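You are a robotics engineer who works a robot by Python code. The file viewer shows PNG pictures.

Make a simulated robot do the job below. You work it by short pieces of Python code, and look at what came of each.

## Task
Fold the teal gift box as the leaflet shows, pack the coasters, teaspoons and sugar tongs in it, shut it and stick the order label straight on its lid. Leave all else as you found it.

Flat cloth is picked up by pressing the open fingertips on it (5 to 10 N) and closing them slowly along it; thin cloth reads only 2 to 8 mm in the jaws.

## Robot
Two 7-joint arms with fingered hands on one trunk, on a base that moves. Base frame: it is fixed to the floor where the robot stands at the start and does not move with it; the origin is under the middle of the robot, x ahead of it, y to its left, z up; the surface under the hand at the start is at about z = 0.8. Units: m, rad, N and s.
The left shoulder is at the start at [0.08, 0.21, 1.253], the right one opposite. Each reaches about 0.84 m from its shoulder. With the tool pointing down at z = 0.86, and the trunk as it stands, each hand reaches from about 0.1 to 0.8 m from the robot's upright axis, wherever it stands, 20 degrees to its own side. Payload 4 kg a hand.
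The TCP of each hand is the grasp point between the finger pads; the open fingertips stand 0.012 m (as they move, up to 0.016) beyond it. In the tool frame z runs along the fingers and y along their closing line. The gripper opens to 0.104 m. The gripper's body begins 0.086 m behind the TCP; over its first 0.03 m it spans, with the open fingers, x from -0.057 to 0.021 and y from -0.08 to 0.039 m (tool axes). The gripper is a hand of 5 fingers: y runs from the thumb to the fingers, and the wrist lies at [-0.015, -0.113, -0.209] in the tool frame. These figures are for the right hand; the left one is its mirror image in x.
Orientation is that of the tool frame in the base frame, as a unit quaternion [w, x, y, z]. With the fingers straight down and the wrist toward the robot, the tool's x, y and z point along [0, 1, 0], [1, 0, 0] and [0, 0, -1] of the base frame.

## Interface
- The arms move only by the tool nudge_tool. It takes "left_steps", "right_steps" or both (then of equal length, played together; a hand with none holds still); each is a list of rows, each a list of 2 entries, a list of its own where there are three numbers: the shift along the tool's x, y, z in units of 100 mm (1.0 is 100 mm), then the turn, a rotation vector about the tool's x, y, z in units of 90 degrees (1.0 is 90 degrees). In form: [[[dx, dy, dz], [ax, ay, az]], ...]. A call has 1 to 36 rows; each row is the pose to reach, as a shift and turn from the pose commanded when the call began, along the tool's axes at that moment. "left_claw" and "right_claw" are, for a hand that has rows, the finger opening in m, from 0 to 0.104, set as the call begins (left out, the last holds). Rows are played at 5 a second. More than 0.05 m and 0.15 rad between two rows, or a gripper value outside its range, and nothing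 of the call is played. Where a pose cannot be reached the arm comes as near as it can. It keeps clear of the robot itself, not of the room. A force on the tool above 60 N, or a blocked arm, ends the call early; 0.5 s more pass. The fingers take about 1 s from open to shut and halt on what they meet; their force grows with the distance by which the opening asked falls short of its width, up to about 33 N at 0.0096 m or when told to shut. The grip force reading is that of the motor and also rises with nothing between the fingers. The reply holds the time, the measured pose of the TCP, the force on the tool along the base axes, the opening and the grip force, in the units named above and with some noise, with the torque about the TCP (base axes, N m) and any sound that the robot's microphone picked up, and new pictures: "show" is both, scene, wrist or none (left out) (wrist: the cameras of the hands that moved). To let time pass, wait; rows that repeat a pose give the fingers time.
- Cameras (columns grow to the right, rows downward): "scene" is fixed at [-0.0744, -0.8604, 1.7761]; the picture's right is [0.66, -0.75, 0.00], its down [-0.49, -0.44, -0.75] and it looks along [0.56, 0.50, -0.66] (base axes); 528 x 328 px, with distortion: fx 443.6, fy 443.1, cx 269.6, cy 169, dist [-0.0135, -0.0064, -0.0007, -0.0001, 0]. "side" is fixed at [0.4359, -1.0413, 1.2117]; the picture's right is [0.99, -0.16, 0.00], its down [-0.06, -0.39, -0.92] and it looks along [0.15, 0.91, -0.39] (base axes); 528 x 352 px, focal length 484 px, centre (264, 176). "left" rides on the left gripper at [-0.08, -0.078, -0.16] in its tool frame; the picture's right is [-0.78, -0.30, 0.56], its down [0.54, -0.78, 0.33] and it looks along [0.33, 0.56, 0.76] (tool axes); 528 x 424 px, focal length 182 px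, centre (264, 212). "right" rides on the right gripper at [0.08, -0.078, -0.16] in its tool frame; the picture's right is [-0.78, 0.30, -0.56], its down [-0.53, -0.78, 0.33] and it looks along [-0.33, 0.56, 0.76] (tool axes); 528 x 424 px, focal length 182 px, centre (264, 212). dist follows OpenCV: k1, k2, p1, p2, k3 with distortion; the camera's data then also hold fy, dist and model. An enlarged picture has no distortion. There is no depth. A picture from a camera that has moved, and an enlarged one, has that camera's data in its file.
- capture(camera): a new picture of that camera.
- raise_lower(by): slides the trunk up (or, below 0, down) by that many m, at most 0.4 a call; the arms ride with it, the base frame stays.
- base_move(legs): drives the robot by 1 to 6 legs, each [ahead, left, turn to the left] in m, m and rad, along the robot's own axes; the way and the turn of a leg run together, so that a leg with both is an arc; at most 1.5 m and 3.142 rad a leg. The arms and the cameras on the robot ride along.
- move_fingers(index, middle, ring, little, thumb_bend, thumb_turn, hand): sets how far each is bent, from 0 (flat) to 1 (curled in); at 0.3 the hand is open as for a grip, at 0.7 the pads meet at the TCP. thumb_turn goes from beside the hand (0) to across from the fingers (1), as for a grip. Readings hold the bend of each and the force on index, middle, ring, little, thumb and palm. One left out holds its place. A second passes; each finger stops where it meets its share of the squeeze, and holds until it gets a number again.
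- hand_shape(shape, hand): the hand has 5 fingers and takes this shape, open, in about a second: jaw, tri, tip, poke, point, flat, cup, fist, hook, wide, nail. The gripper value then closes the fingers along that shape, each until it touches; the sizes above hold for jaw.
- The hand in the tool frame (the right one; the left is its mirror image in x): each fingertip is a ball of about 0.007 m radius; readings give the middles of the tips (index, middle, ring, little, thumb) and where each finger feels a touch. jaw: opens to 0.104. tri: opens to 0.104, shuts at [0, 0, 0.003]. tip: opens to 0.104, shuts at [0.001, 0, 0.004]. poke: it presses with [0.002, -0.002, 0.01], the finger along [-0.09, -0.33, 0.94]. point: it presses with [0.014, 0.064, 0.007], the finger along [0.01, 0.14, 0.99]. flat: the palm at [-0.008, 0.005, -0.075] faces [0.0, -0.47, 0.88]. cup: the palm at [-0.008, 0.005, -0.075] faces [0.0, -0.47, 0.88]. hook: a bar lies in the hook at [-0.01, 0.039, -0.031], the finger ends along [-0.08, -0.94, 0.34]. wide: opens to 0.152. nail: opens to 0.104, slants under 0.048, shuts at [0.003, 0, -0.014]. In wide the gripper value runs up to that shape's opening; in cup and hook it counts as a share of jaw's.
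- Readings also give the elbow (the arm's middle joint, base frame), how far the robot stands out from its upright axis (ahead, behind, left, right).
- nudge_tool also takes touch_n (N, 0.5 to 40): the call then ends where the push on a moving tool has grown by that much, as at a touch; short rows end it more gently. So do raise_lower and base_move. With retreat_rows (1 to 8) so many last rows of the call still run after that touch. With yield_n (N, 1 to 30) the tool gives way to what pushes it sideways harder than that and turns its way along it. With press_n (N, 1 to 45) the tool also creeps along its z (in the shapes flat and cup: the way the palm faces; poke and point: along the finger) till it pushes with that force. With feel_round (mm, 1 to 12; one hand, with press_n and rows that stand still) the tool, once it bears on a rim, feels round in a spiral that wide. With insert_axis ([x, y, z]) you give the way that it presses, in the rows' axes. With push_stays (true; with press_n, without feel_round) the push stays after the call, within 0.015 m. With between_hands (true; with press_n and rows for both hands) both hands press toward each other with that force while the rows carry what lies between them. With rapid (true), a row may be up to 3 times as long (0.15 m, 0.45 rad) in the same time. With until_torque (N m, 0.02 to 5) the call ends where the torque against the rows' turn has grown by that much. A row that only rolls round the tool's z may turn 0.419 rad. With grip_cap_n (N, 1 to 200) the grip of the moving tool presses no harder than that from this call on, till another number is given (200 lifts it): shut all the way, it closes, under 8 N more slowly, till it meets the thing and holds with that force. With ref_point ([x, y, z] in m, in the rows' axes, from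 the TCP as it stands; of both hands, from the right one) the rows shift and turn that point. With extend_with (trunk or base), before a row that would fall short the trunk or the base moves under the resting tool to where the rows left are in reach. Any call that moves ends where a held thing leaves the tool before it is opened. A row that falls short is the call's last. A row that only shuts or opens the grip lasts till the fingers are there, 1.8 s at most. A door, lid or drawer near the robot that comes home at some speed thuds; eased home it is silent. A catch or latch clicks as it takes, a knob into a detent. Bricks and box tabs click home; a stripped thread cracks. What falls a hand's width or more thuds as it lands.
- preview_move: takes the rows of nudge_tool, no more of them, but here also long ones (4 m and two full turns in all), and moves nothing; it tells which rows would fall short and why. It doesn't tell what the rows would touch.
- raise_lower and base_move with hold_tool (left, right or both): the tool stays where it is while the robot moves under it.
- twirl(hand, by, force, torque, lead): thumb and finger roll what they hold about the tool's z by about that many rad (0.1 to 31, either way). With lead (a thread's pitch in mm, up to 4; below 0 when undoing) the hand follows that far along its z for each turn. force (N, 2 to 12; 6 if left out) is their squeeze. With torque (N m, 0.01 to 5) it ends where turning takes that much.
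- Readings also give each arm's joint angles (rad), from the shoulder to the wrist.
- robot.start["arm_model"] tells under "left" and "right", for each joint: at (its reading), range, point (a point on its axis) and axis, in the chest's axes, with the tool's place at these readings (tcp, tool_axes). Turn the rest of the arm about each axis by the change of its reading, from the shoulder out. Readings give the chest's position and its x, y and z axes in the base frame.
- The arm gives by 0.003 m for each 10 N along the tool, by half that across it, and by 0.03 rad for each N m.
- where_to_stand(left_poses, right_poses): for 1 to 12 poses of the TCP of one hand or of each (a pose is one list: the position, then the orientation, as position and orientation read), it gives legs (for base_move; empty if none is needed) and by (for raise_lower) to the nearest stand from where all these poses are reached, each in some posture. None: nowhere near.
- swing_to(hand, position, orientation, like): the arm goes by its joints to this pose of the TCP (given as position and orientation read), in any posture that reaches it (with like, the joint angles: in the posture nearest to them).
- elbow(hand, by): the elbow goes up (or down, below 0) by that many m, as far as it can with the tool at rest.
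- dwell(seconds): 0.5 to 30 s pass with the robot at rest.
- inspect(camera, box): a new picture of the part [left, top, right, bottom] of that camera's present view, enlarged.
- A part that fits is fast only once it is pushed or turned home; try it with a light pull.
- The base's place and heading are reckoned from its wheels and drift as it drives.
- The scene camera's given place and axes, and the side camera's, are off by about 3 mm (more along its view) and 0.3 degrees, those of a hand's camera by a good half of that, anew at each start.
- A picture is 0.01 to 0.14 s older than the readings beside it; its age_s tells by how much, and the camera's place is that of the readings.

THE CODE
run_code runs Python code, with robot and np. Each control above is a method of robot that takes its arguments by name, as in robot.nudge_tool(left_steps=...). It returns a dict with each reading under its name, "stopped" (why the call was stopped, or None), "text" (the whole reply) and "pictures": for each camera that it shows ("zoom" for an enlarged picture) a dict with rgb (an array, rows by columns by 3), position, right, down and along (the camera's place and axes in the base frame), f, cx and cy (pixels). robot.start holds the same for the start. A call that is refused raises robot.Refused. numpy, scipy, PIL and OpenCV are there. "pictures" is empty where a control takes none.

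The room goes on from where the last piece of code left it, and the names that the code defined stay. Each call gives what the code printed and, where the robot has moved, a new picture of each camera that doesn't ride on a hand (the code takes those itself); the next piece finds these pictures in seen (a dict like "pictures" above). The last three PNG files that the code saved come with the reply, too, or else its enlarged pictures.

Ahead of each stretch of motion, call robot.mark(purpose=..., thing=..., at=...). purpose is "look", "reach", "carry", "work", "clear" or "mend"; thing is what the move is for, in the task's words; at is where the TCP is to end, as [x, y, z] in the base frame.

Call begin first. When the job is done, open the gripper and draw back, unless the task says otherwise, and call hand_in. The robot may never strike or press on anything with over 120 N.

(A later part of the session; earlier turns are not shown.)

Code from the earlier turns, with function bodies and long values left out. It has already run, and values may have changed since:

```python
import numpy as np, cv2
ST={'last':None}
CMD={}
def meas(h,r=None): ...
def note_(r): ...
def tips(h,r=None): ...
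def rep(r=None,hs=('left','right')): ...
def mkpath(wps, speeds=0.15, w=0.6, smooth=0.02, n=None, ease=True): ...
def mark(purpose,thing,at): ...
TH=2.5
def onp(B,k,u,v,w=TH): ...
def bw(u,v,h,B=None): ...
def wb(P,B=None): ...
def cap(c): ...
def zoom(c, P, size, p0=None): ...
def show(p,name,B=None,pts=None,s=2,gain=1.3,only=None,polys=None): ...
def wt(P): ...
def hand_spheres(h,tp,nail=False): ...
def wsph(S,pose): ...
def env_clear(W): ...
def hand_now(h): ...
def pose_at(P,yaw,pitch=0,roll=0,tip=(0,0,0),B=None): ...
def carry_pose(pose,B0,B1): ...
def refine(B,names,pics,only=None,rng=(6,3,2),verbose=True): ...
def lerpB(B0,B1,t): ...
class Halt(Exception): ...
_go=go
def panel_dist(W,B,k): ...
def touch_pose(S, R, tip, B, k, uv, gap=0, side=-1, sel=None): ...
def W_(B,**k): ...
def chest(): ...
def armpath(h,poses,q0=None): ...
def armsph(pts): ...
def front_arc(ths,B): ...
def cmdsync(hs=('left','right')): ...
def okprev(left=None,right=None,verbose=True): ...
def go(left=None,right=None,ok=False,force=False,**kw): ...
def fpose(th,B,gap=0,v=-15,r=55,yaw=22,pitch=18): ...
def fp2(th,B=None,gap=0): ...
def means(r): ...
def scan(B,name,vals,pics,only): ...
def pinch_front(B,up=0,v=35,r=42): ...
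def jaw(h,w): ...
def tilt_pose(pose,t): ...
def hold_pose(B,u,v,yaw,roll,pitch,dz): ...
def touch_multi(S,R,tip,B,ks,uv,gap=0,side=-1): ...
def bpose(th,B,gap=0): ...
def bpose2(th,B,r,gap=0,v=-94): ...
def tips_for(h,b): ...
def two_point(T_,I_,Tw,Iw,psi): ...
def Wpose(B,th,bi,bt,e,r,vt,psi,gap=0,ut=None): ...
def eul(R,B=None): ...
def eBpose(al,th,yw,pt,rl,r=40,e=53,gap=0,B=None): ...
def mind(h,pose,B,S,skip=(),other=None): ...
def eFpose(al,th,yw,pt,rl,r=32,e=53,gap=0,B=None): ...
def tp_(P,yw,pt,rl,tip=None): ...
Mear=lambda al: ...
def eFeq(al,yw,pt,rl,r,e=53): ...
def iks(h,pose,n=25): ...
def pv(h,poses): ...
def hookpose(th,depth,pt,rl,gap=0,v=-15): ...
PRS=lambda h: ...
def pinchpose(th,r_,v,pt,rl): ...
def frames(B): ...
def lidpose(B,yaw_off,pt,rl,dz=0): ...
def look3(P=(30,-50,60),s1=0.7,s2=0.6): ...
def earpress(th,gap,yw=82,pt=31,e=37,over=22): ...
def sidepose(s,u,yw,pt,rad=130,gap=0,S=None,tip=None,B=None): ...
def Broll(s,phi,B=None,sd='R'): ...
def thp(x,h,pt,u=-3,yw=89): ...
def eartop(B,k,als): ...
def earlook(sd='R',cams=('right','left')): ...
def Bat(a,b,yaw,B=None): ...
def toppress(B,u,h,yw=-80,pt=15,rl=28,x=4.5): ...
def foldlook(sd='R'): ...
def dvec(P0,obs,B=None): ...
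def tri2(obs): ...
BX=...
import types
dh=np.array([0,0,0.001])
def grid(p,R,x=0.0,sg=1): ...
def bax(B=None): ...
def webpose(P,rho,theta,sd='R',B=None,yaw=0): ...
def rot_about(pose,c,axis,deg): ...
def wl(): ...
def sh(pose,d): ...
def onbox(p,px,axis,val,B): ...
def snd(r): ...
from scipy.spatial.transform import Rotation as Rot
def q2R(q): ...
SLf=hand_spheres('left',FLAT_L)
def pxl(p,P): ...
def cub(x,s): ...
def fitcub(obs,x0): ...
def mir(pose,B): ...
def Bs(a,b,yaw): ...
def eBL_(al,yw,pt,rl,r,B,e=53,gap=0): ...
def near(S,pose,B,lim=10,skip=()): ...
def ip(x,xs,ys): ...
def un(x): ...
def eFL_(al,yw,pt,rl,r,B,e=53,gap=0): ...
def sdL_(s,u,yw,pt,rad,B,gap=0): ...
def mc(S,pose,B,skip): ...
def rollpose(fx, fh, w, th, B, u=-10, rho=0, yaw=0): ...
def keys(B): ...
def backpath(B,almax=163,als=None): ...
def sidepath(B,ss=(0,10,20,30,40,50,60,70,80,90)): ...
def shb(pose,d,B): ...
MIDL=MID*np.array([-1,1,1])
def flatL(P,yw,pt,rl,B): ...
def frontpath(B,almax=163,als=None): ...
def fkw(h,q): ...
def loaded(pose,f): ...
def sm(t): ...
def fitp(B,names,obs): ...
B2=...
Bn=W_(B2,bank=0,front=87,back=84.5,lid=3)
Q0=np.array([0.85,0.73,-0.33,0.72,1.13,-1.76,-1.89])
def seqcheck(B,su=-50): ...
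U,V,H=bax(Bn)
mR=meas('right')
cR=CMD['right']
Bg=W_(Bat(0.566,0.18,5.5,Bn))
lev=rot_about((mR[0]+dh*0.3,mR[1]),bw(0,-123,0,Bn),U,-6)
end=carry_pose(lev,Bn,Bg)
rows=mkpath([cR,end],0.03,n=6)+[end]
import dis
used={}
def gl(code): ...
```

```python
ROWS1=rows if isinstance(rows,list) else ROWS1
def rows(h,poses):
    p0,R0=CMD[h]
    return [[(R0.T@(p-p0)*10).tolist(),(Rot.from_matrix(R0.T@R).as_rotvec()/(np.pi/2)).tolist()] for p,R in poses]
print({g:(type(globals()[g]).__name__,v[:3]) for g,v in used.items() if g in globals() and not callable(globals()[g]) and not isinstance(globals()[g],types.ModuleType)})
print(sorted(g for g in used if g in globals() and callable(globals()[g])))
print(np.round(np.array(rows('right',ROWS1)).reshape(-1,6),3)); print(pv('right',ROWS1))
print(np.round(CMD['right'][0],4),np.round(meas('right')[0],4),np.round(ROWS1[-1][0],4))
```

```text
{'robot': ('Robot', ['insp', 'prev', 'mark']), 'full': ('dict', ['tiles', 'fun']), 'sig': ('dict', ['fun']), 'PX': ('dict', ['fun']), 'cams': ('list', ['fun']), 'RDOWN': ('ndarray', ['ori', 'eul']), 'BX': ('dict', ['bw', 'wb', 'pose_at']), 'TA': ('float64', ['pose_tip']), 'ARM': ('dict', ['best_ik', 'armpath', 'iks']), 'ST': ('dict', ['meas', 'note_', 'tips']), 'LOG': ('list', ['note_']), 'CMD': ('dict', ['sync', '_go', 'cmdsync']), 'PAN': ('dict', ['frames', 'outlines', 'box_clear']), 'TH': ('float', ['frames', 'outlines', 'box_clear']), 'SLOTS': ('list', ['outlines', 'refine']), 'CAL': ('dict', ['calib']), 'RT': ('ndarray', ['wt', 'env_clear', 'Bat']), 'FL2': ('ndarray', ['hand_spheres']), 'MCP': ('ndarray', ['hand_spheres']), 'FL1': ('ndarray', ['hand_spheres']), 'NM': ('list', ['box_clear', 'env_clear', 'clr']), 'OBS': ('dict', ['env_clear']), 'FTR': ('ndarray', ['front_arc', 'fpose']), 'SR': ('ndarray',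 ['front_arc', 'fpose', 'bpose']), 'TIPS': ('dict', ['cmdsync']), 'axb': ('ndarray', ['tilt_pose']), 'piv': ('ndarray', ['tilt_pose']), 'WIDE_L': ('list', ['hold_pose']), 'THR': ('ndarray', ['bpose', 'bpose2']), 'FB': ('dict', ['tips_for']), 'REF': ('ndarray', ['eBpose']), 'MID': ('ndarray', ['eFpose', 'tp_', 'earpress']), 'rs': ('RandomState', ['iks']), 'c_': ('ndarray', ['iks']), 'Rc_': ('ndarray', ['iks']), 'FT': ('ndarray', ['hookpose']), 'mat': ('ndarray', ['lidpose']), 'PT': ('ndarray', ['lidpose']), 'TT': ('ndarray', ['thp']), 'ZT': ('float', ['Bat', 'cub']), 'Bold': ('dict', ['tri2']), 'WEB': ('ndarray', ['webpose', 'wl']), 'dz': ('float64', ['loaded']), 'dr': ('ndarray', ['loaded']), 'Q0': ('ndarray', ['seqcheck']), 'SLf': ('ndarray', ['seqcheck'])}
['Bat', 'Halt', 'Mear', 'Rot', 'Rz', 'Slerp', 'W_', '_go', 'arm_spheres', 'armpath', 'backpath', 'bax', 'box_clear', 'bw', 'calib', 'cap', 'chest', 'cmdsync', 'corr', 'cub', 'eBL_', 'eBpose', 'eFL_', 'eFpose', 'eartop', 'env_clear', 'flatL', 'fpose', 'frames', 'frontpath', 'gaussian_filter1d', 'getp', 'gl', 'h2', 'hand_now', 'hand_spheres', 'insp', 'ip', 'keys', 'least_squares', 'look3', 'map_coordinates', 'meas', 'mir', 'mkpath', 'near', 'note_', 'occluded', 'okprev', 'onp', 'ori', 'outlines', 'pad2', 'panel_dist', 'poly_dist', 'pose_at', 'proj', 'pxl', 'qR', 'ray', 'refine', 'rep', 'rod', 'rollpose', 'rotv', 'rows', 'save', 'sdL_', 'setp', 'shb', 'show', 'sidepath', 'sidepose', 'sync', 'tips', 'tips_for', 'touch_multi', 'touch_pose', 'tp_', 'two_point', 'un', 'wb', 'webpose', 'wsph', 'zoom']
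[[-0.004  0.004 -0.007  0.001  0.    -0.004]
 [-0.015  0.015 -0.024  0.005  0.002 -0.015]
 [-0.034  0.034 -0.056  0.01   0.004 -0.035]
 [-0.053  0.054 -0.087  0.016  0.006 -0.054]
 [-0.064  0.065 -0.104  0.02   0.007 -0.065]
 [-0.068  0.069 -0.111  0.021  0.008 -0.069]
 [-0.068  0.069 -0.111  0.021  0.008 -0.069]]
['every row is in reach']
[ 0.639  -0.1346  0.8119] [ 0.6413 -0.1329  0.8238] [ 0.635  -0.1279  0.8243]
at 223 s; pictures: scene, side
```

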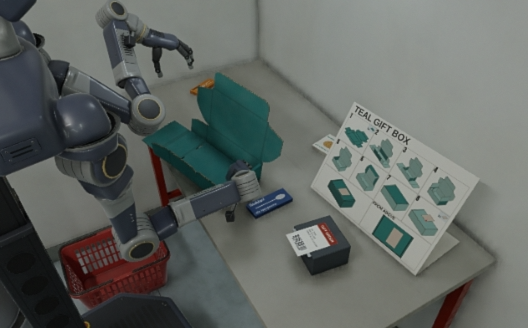

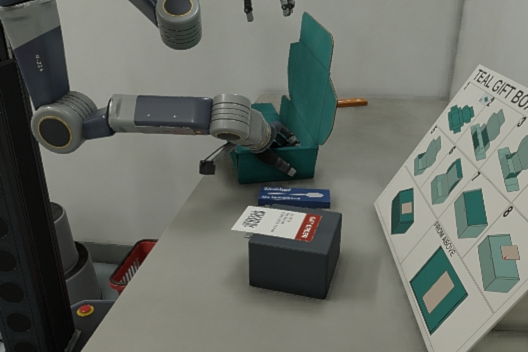

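```python
mark('mend','teal gift box',ROWS1[-1][0])
r=go(right=ROWS1)
def fitnow(B,names=('x','y','yaw','bank','front','back','lid'),only=('base','front','back','lid','tuck','dustR','dustL','sideR','sideL','innerL','eFL','eBL'),rng=(10,6,4,2),cams=('left','right'),sh=True):
    zs=zoom('scene',bw(0,40,80,B),0.7); zd=zoom('side',bw(0,0,130,B),0.6); pics=[zs,zd]+[cap(c) for c in cams]
    B2=refine(B,list(names),pics,only=list(only),rng=rng); print(np.round(wt(B2['org']),4))
    if sh: show(zs,'a.png',B2); show(pics[2],'b.png',B2)
    return B2
B2=fitnow(W_(Bg,bank=0.5))
```

```text
right rows 7 err mm [ 0.8 -0.3  1.6] deg [-0.2  0.1 -0.3]
t 224.8 stopped None
  right p [ 0.6358 -0.1282  0.8259] F [1.1, 0.3, 2.1] w 0.0085 ff [15.8, 6.7, 3.0, 0.0, 27.3, 3.9] q [-0.52  0.21  0.6   1.45  0.72 -1.25 -2.38]
  > right joints allow a turn about the tool's z of: [1.222, -3.665]
refine {'x': 592.8, 'y': -10.1, 'yaw': 7.1, 'bank': -0.2, 'front': 87.4, 'back': 84.8, 'lid': 1.7} n 941 med 0.4
[0.5658 0.177  0.7996]
at 225 s; pictures: scene, side, a.png, b.png
```

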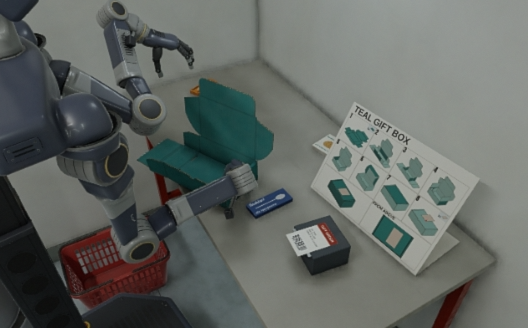

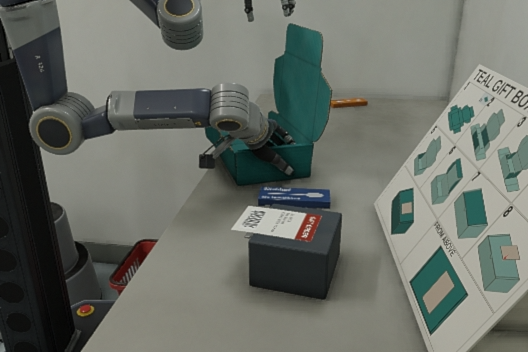

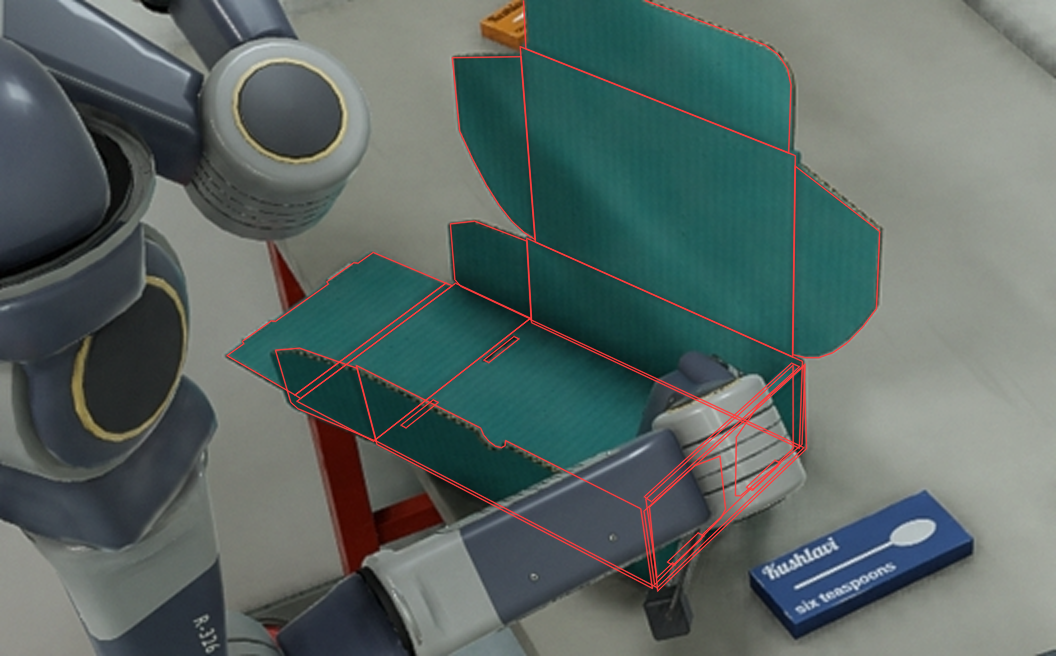

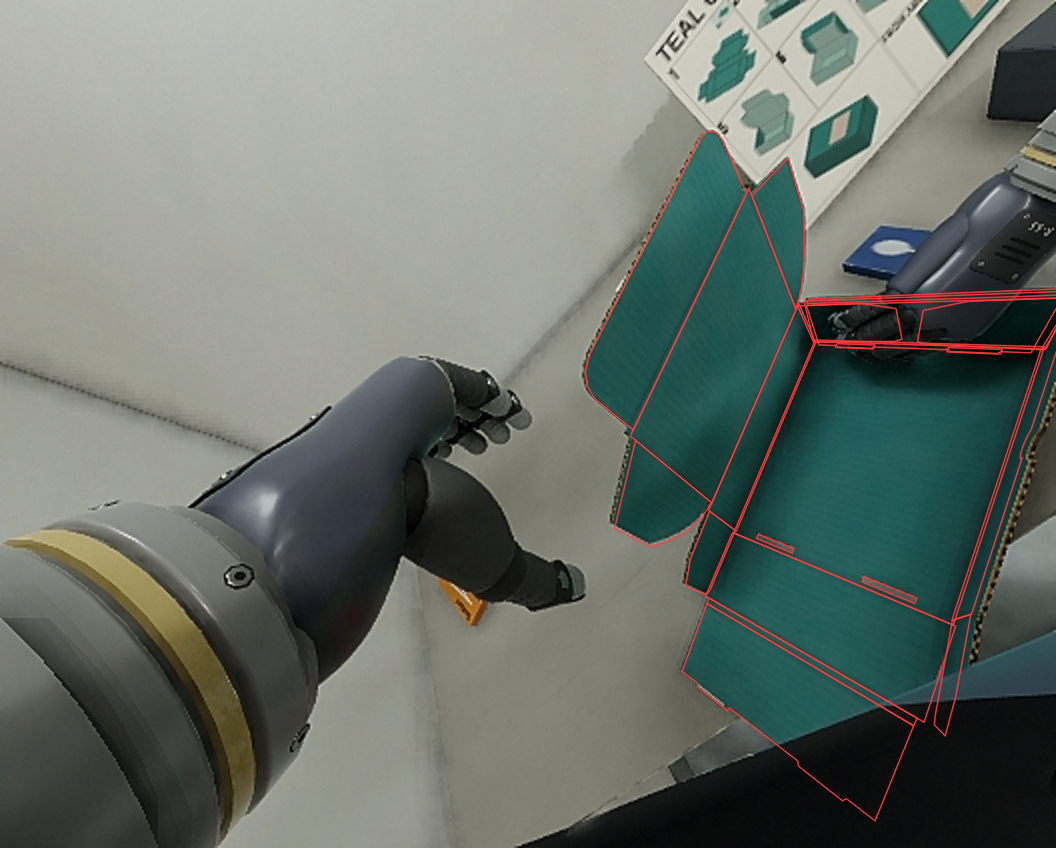

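```python
BX.update({k:B2[k] for k in ('org','yaw')}); BX.update(bank=0,front=86.8,back=84.8,lid=2,eFL=-6,eBL=0,sideL=0,stripL=0,innerL=0,dustL=0,tuck=-2)
du=bw(1,0,0)-bw(0,0,0); dv=bw(0,1,0)-bw(0,0,0)
bp=backpath(BX); hov=shb(bp[0],(12,30,35),BX)
qs=np.array(ST['last']['left_joint angles']); qe=armpath('left',[hov],q0=Q0)[-1][0]; print(np.round(qe,2))
worst=[]
for t in np.linspace(0,1,11):
    p_,pts=fkw('left',qs+(qe-qs)*t); worst.append(near(SLf,p_,BX,50))
print(worst)
def quat(R):
    x,y,z,w=Rot.from_matrix(R).as_quat(); return [float(w),float(x),float(y),float(z)]
mark('reach','teal gift box',hov[0])
r=note_(robot.hand_shape(shape='flat',hand='left'))
r=note_(robot.swing_to(hand='left',position=hov[0].tolist(),orientation=quat(hov[1]),like=qe.tolist()))
rep(r); CMD['left']=hov; print(np.round((meas('left')[0]-hov[0])*1000,1))
```

```text
[ 0.82  0.74 -0.33  0.7   1.13 -1.74 -1.89]
['', '', '', '', '', '', '', 'dustL:40(thumb)', 'dustL:34(thumb)', 'dustL:38(index)', 'eBL:24(index)']
t 229.3 stopped None
  left p [0.6743 0.2955 0.826 ] F [-0.2, -0.1, 0.2] w 0.096 ff [0.0, 0.1, 0.1, 0.0, 0.1, 0.1] q [ 0.81  0.73 -0.28  0.71  1.09 -1.76 -1.89]
  right p [ 0.6355 -0.1277  0.826 ] F [1.0, -0.5, 3.9] w 0.0087 ff [16.4, 6.3, 3.6, 0.0, 28.4, 3.1] q [-0.57  0.22  0.67  1.46  0.72 -1.26 -2.39]
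[1.6 0.7 0.1]
at 229 s; pictures: scene, side
```

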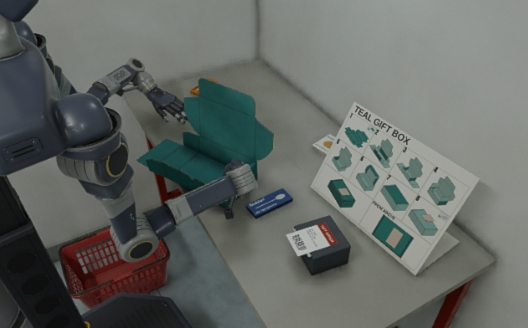

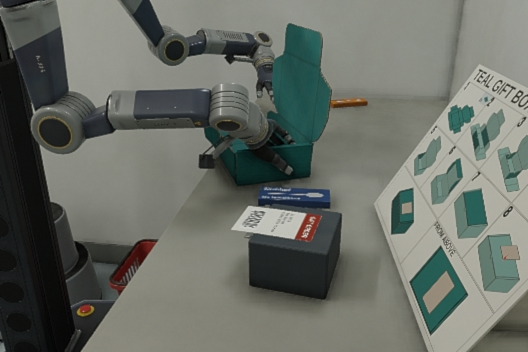

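```python
Sj9=hand_spheres('right',jaw('right',0.09))
R0_=CMD['right']
hold=pose_at((-3,-22,13.0),24,0,0,B=BX)
w1=shb(R0_,(-8,0,45),BX)
w2=pose_at((0,-105,108),70,-3,-22,B=BX)
w3=pose_at((-5,-40,100),32,0,-3,B=BX)
w4=shb(hold,(0,0,45),BX); w5=shb(hold,(0,0,3),BX)
pth=[R0_,R0_]+list(mkpath([R0_,w1,w2,w3,w4,w5],0.13,w=0.7,smooth=0.015))
print(len(pth))
for p_ in pth: print(np.round(wb(p_[0],BX)),np.round(eul(p_[1])),near(Sj9,p_,BX,14))
ap=armpath('right',pth); print(np.round(ap[-1][0],2),max(a[1] for a in ap)); print(pv('right',pth))
```

```text
19
[  27. -122.   25.] [ 89.  -6. -46.] stripR:-8(palm) innerR:-8(palm) sideR:-4(palm) eFR:-3(palm) base:3(index) table:5(index)
[  27. -122.   25.] [ 89.  -6. -46.] stripR:-8(palm) innerR:-8(palm) sideR:-4(palm) eFR:-3(palm) base:3(index) table:5(index)
[  27. -122.   29.] [ 89.  -6. -46.] stripR:-5(palm) innerR:-4(palm) sideR:-1(palm) eFR:1(palm) base:7(index) table:9(index)
[  23. -122.   47.] [ 89.  -6. -46.] stripR:12(palm) innerR:13(palm)
[  19. -121.   67.] [ 88.  -6. -45.] 
[  14. -118.   79.] [ 84.  -4. -40.] 
[  10. -113.   89.] [ 80.  -4. -34.] 
[   5. -109.   98.] [ 75.  -3. -28.] 
[   1. -104.  105.] [ 70.  -3. -23.] 
[ -1. -93. 106.] [ 63.  -2. -19.] 
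[ -2. -81. 105.] [ 56.  -0. -15.] 
[ -3. -69. 104.] [ 49.   0. -12.] 
[ -4. -58. 102.] [42.  0. -8.] 
[ -4. -45.  99.] [35.  0. -5.] 
[ -4. -34.  85.] [30.  0. -2.] 
[ -3. -26.  62.] [26.  0. -1.] lid:14(little) back:14(little)
[ -3. -22.  39.] [24.  0. -0.] back:12(little) lid:13(ring)
[ -3. -22.  20.] [24.  0. -0.] base:7(index) table:9(index) back:10(little)
[ -3. -22.  16.] [24. -0.  0.] base:3(index) table:5(index) back:10(little)
[-1.    0.27  0.72  1.52  0.11 -1.14 -0.49] 4.732389680422462e-07
['every row is in reach']
at 229 s; pictures: scene, side
```

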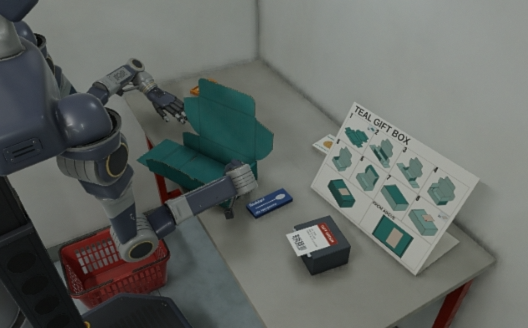

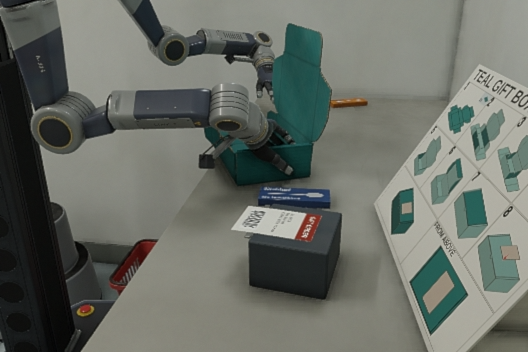

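```python
mark('reach','teal gift box',hold[0])
r=go(right=pth[1:],right_claw=0.09)
mark('work','teal gift box',hold[0])
r=go(right=[CMD['right']]*4,press_n=25,push_stays=True)
print(np.round(wb(tips('right'),BX)).tolist())
B2=fitnow(BX,names=('x','y','yaw','front','back','lid'),rng=(6,4,2))
show(zoom('scene',bw(0,-110,40),0.3),'c.png',None,gain=1.8)
```

```text
right rows 18 err mm [-0.3 -0.6  0.1] deg [-0.1  0.1 -0.2]
t 235.3 stopped None
  right p [ 0.5922 -0.0329  0.8157] F [0.0, -0.1, 0.1] w 0.0899 ff [0.0, 0.0, 0.1, 0.0, 0.1, 0.0] q [-0.99  0.26  0.69  1.53  0.11 -1.14 -0.46]
  > right joints allow a turn about the tool's z of: [3.142, -2.618]
right rows 4 err mm [ 2.1  1.4 -2.5] deg [ 0.5 -1.2 -0.4]
t 236.6 stopped None
  right p [ 0.5946 -0.0309  0.8131] F [-3.1, -1.2, 24.8] w 0.0893 ff [0.1, 13.5, 0.1, 0.0, 11.3, 0.0] q [-0.98  0.25  0.68  1.51  0.12 -1.1  -0.47]
  > right joints allow a turn about the tool's z of: [2.967, -2.269]
[[45.0, 6.0, 11.0], [48.0, -11.0, 11.0], [59.0, -25.0, 14.0], [64.0, -40.0, 32.0], [-51.0, -43.0, 10.0]]
refine {'x': 593.1, 'y': -8.8, 'yaw': 7.3, 'front': 85.5, 'back': 86.8, 'lid': -1.1} n 1475 med 0.4
[0.5657 0.1783 0.7996]
at 237 s; pictures: scene, side, a.png, b.png, c.png
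```

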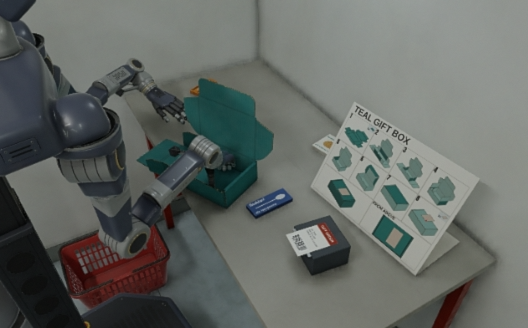

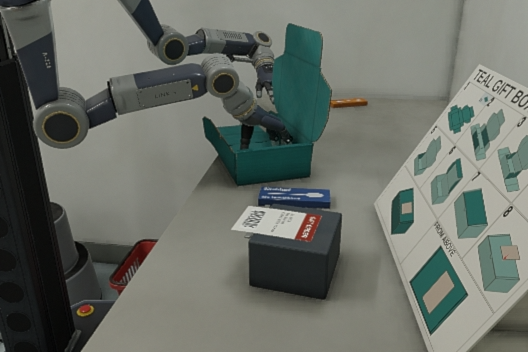

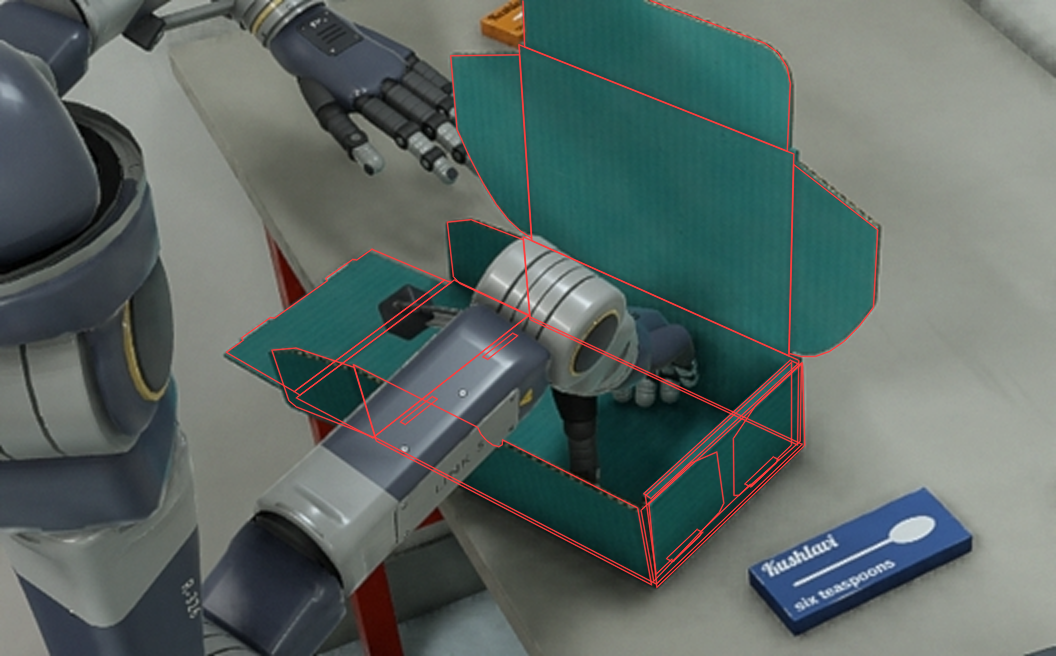

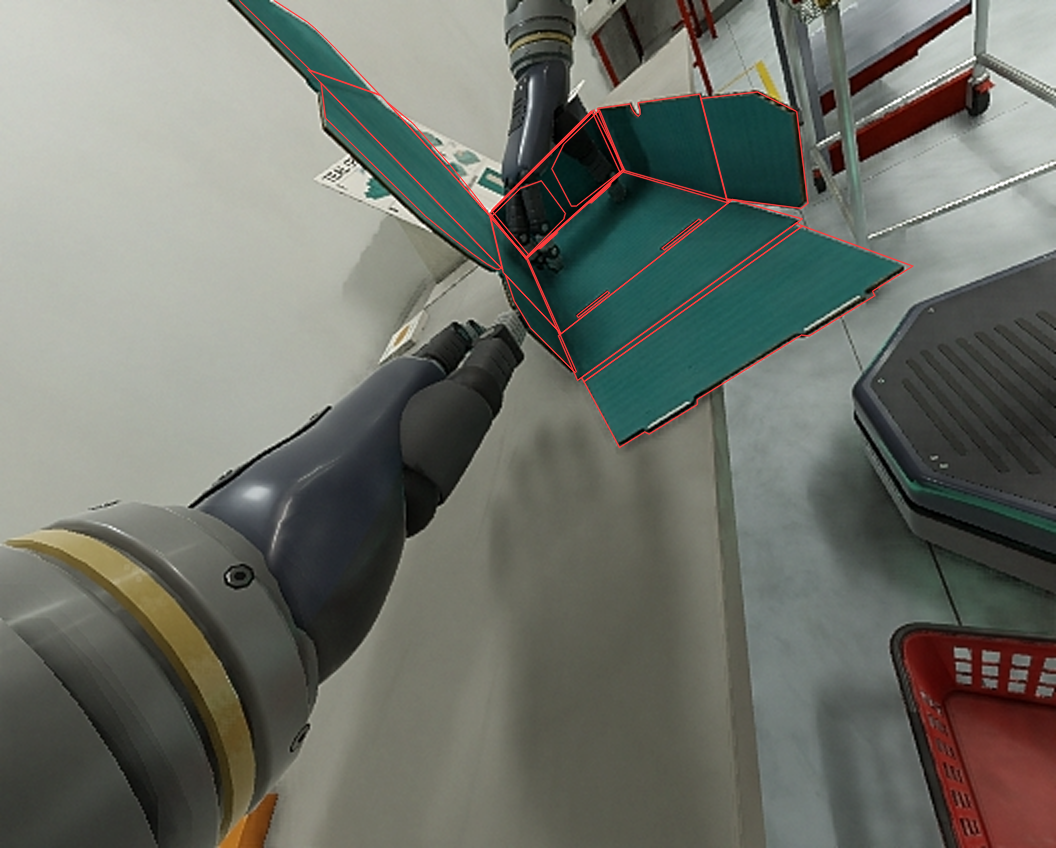

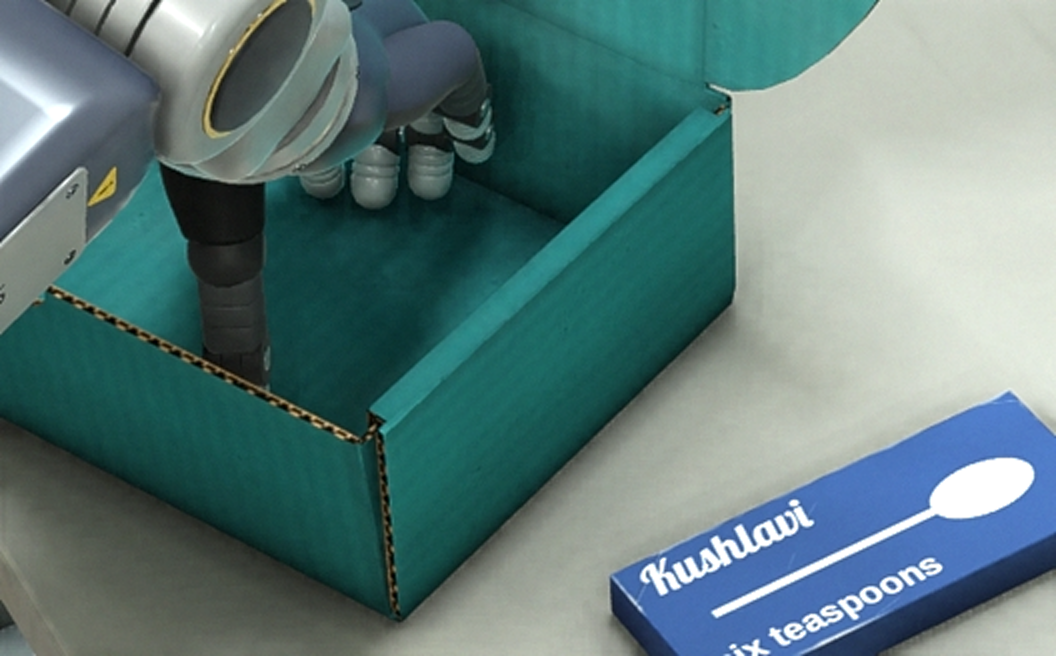

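```python
BX.update({k:B2[k] for k in ('org','yaw')}); BX.update(front=85.8,back=86.3,lid=-0.5)
du=bw(1,0,0)-bw(0,0,0); dv=bw(0,1,0)-bw(0,0,0)
bp=backpath(BX,162)
pth=list(mkpath([CMD['left'],shb(bp[0],(8,3,3),BX)]+bp,[0.09,0.04]+[0.06]*(len(bp)-1),w=0.6,smooth=0.006))+[bp[-1]]
print(len(pth)); Wr=hand_now('right')
def dmin(W1,W2): return (np.linalg.norm(W1[:,None,:3]-W2[None,:,:3],axis=2)-W1[:,None,3]-W2[None,:,3]).min()*1000
print(min(dmin(wsph(SLf,p_),Wr) for p_ in pth))
for p_ in pth[:6]: print(near(SLf,p_,BX,12))
mark('work','teal gift box',bp[-1][0])
r=go(left=pth)
def eartopL(B,k,al):
    s=1 if k=='eBL' else -1; Bk=W_(B,**{k:al})
    return [onp(Bk,k,s*a,b,TH/2) for a,b in ((149.5,120),(146.5,170),(134.5,194.5),(86,194.5))]
def earsee(k,als):
    s=1 if k=='eBL' else -1
    show(zoom('right',bw(s*55,100,55),0.16),'a.png',None,gain=2.0,polys=[eartopL(BX,k,a) for a in als])
    show(zoom('left',bw(s*55,100,55),0.16),'b.png',None,gain=2.0,polys=[eartopL(BX,k,a) for a in als])
    show(zoom('scene',bw(0,110,55),0.35),'c.png',None,gain=1.8)
earsee('eBL',(150,160,170))
```

```text
18
55.98401141511036

eBL:12(index)
eBL:8(index)
eBL:3(index)
eBL:-7(index)
eBL:1(index)
left rows 18 err mm [-1.5 -1.7  0.8] deg [-0.2 -0.1  0. ]
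t 240.7 stopped None
  left p [0.5993 0.1725 0.8149] F [-1.6, 1.8, 0.3] w 0.096 ff [0.0, 0.0, 0.5, 1.1, 0.0, 0.1] q [ 0.77  0.1  -0.38  1.61  0.79 -1.51 -1.75]
  > left joints allow a turn about the tool's z of: [3.665, -2.269]
at 241 s; pictures: scene, side, a.png, b.png, c.png
```

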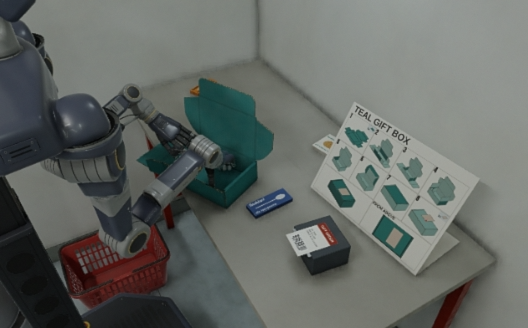

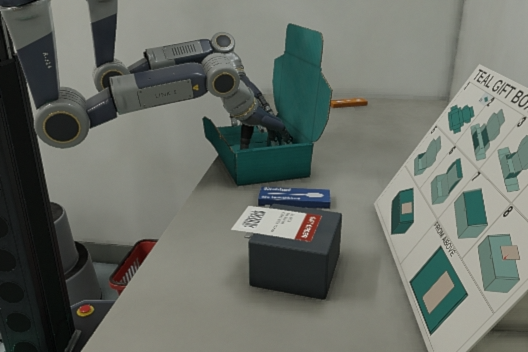

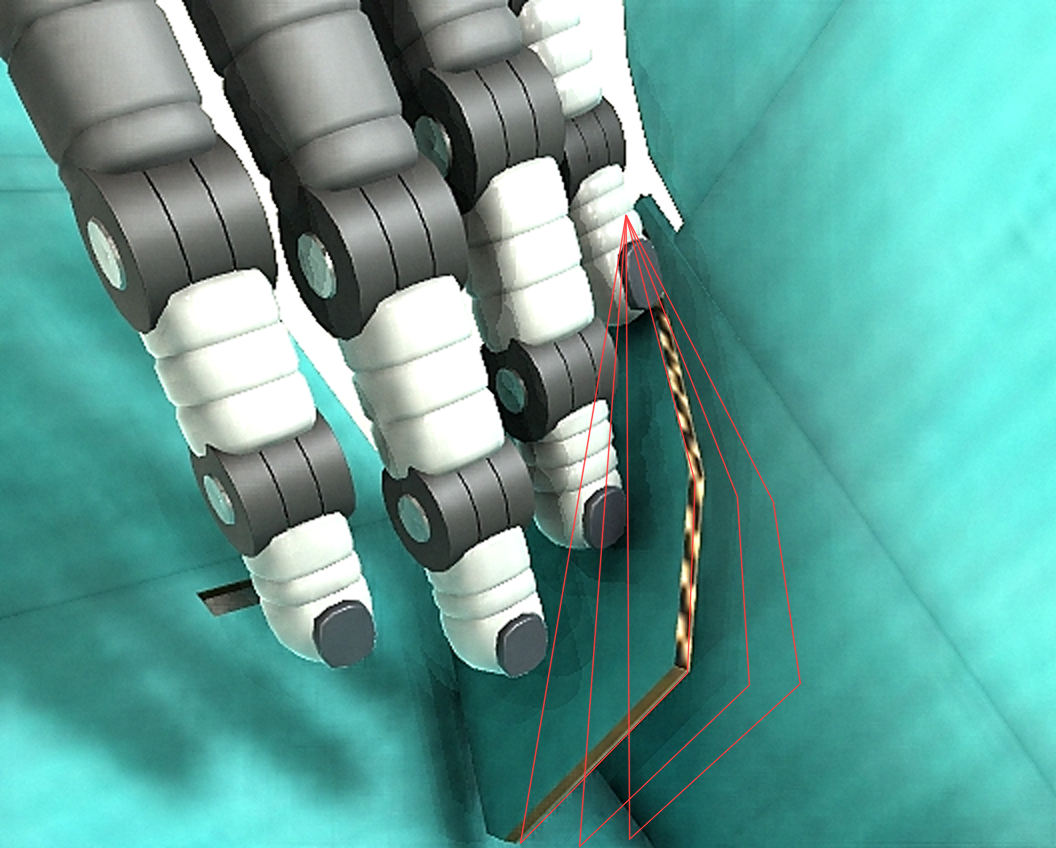

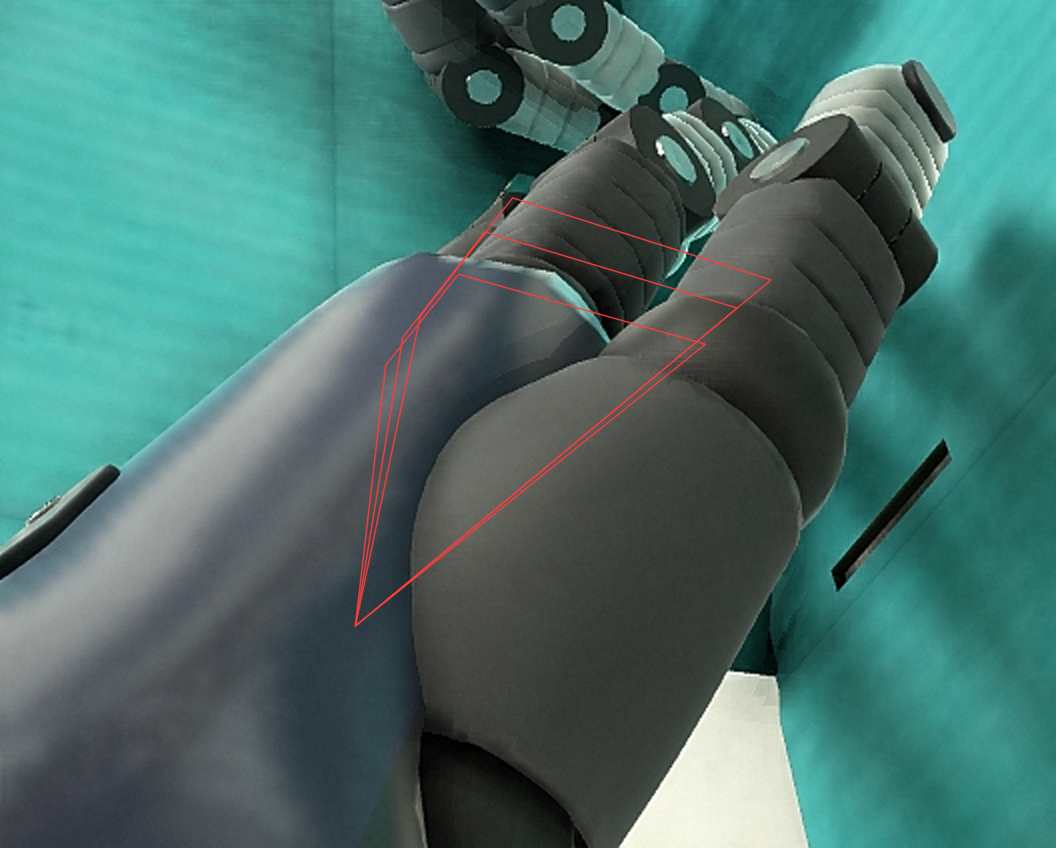

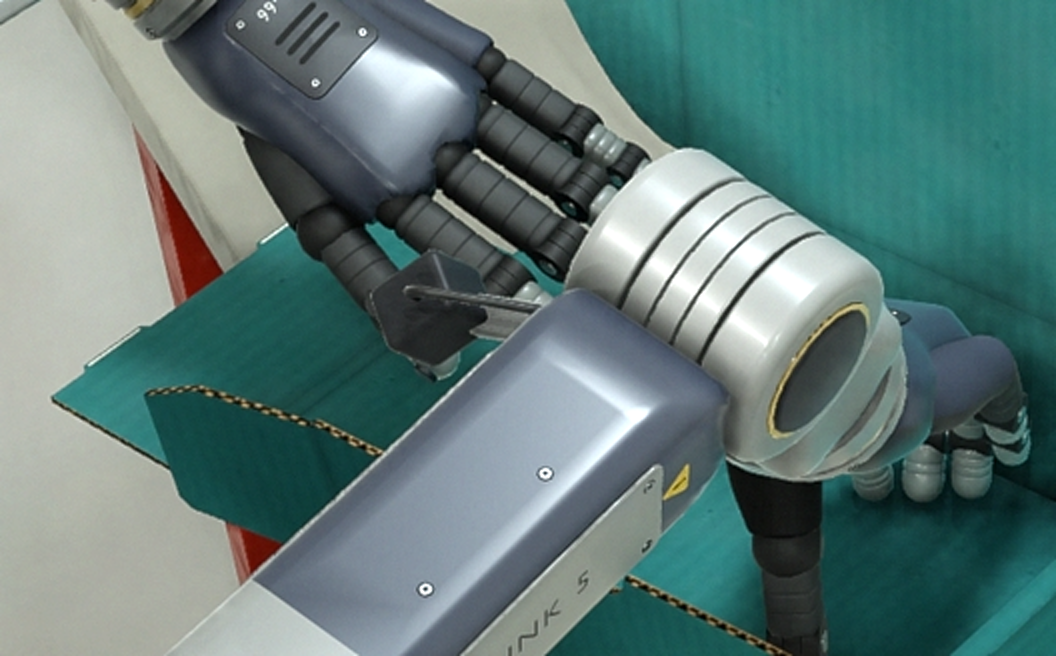

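```python
c=CMD['left']; deep=shb(c,(6.5,-2,-1.5),BX)
fp=frontpath(BX)
wps=[c,deep]
A1=list(mkpath(wps,0.02,n=2))+[deep]
wps=[deep,shb(bp[-3],(-4,4,0),BX),flatL((30,150,47),90,12,0,BX),flatL((0,212,48),75,12,0,BX),flatL((-80,225,48),55,10,0,BX),shb(fp[0],(-14,40,3),BX),shb(fp[0],(-10,6,0),BX)]
A2=list(mkpath(wps,[0.07,0.1,0.14,0.16,0.14,0.08],w=0.8,smooth=0.012))
for p_ in A2: print(np.round(wb(p_[0]+p_[1]@MIDL,BX)),near(SLf,p_,W_(BX,eBL=85),14))
print(len(A2),pv('left',A1+A2))
```

```text
[38. 77. 42.] eBL:-2(middle) back:-1(little) lid:1(little) dustL:2(little)
[33. 87. 43.] eBL:-7(little) back:2(little) dustL:6(little) lid:6(little)
[ 30. 102.  44.] eBL:-8(middle) back:10(little) dustL:11(little)
[ 30. 122.  45.] eBL:-7(middle)
[ 29. 142.  47.] eBL:9(middle)
[ 23. 163.  47.] 
[ 13. 184.  48.] 
[  1. 204.  48.] 
[-16. 213.  48.] 
[-39. 217.  48.] 
[-61. 221.  48.] 
[-85. 222.  46.] 
[-106.  216.   39.] 
[-120.  206.   34.] 
[-120.  192.   32.] 
[-119.  180.   31.] eFL:10(ring)
[-119.  178.   31.] eFL:9(ring)
17 ['every row is in reach']
at 241 s; pictures: scene, side
```

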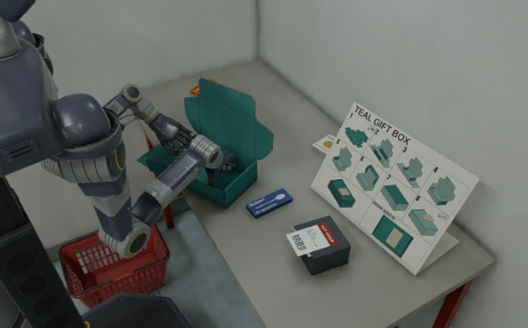

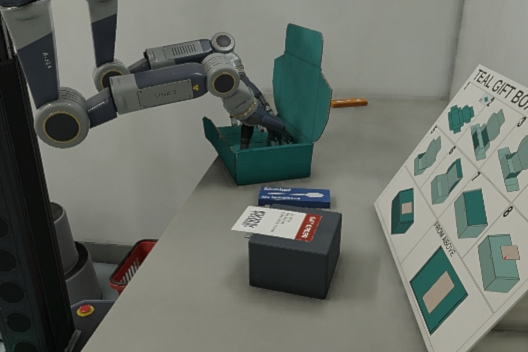

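```python
r=go(left=A1[:2])
show(zoom('right',bw(55,100,55),0.16),'d.png',None,gain=2.0,polys=[eartopL(BX,'eBL',a) for a in (150,160,170)])
mark('reach','teal gift box',A2[-1][0])
r=go(left=A2)
show(zoom('right',bw(40,115,45),0.2),'a.png',None,gain=2.0,polys=[eartopL(BX,'eBL',a) for a in (70,80,90)])
show(zoom('scene',bw(0,130,55),0.4),'c.png',None,gain=1.8,polys=[eartopL(BX,'eBL',a) for a in (70,80,90)])
```

```text
left rows 2 err mm [-1.4  0.1  0.4] deg [-0.2 -0.1 -0.1]
t 241.6 stopped None
  left p [0.6061 0.1731 0.813 ] F [-2.0, 1.1, 0.3] w 0.096 ff [0.0, 0.0, 0.1, 2.1, 0.1, 0.1] q [ 0.75  0.12 -0.39  1.58  0.8  -1.5  -1.74]
  > left joints allow a turn about the tool's z of: [3.665, -2.269]
left rows 17 err mm [0.4 0.4 0.2] deg [ 0.2 -0.  -0.2]
t 246.0 stopped None
  left p [0.3735 0.216  0.7945] F [-0.6, 0.4, -0.9] w 0.096 ff [0.1, 0.0, 0.0, 0.0, 0.0, 0.0] q [ 1.32 -0.59  0.05  1.98  0.77 -1.75 -1.97]
  > left joints allow a turn about the tool's z of: [3.665, -1.222]
at 246 s; pictures: scene, side, d.png, a.png, c.png
```

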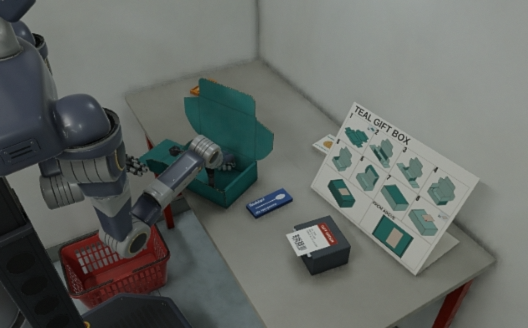

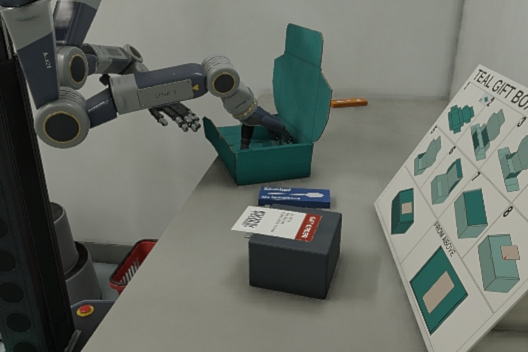

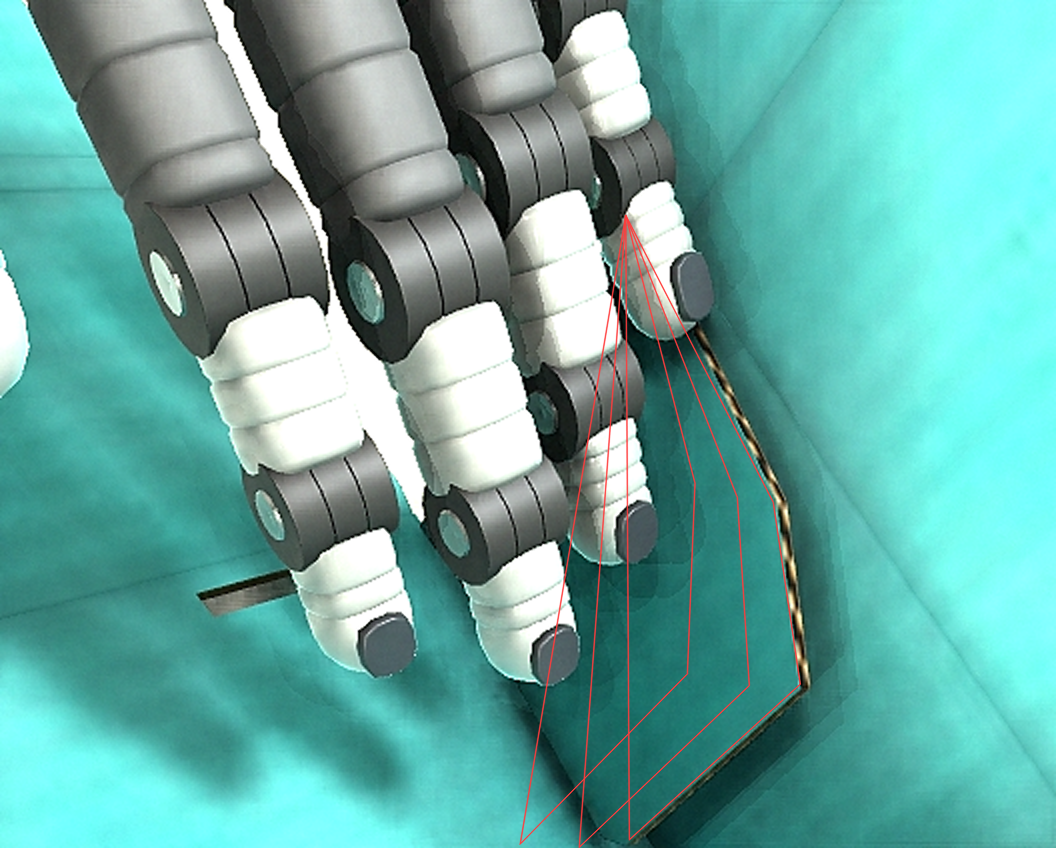

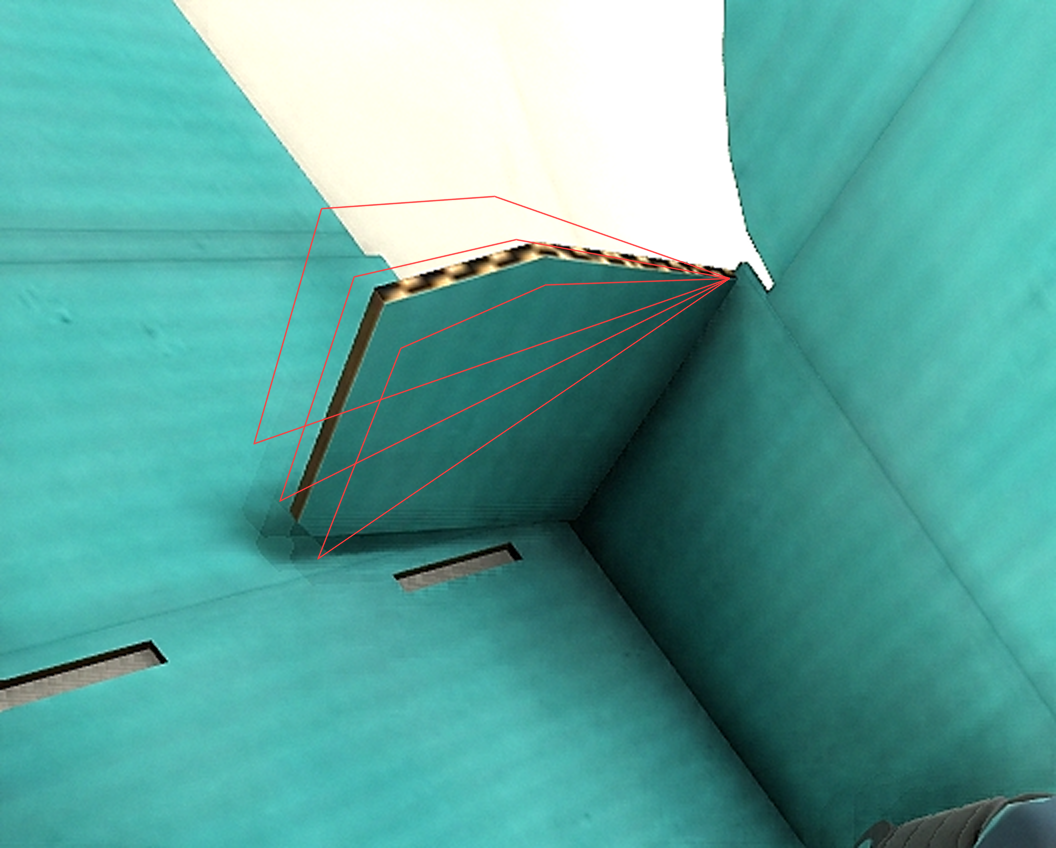

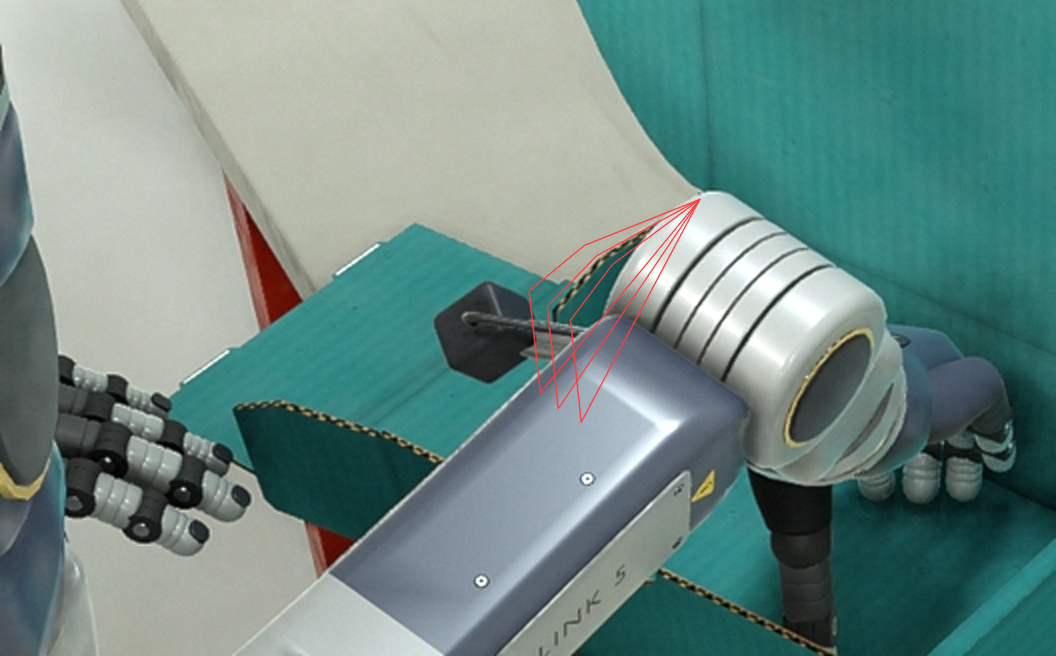

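```python
BX.update(eBL=82,back=85.5)
als=list(np.arange(-5,166,12))+[171]
fp=frontpath(BX,als=als)
pth=list(mkpath([CMD['left']]+fp,[0.04]+[0.06]*(len(fp)-1),w=0.6,smooth=0.006))+[fp[-1]]
print(len(pth),min(dmin(wsph(SLf,p_),Wr) for p_ in pth))
for a,p_ in list(zip(als,fp))[8:]: print(a,near(SLf,p_,W_(BX,eFL=a),10))
mark('work','teal gift box',fp[-1][0])
r=go(left=pth)
earsee('eFL',(150,160,170))
```

```text
20 81.91199731924134
91 eFL:0(middle)
103 eFL:0(index) eBL:9(ring)
115 eFL:0(index) eBL:8(ring)
127 eFL:0(index) eBL:4(little)
139 eBL:-6(little) eFL:0(index)
151 eFL:0(index) eBL:2(little)
163 eFL:0(index)
171 eFL:0(index) front:8(index)
left rows 20 err mm [ 1.1  0.6 -0.2] deg [ 0.  -0.2  0.1]
t 250.5 stopped None
  left p [0.4902 0.1468 0.8551] F [1.1, -0.4, 0.0] w 0.0 ff [0.7, 0.1, 0.0, 0.1, 0.0, 0.0] q [ 0.88  0.04 -0.71  1.9   0.51 -1.86 -0.95]
  > left joints allow a turn about the tool's z of: [2.967, -2.967]
at 250 s; pictures: scene, side, a.png, b.png, c.png
```

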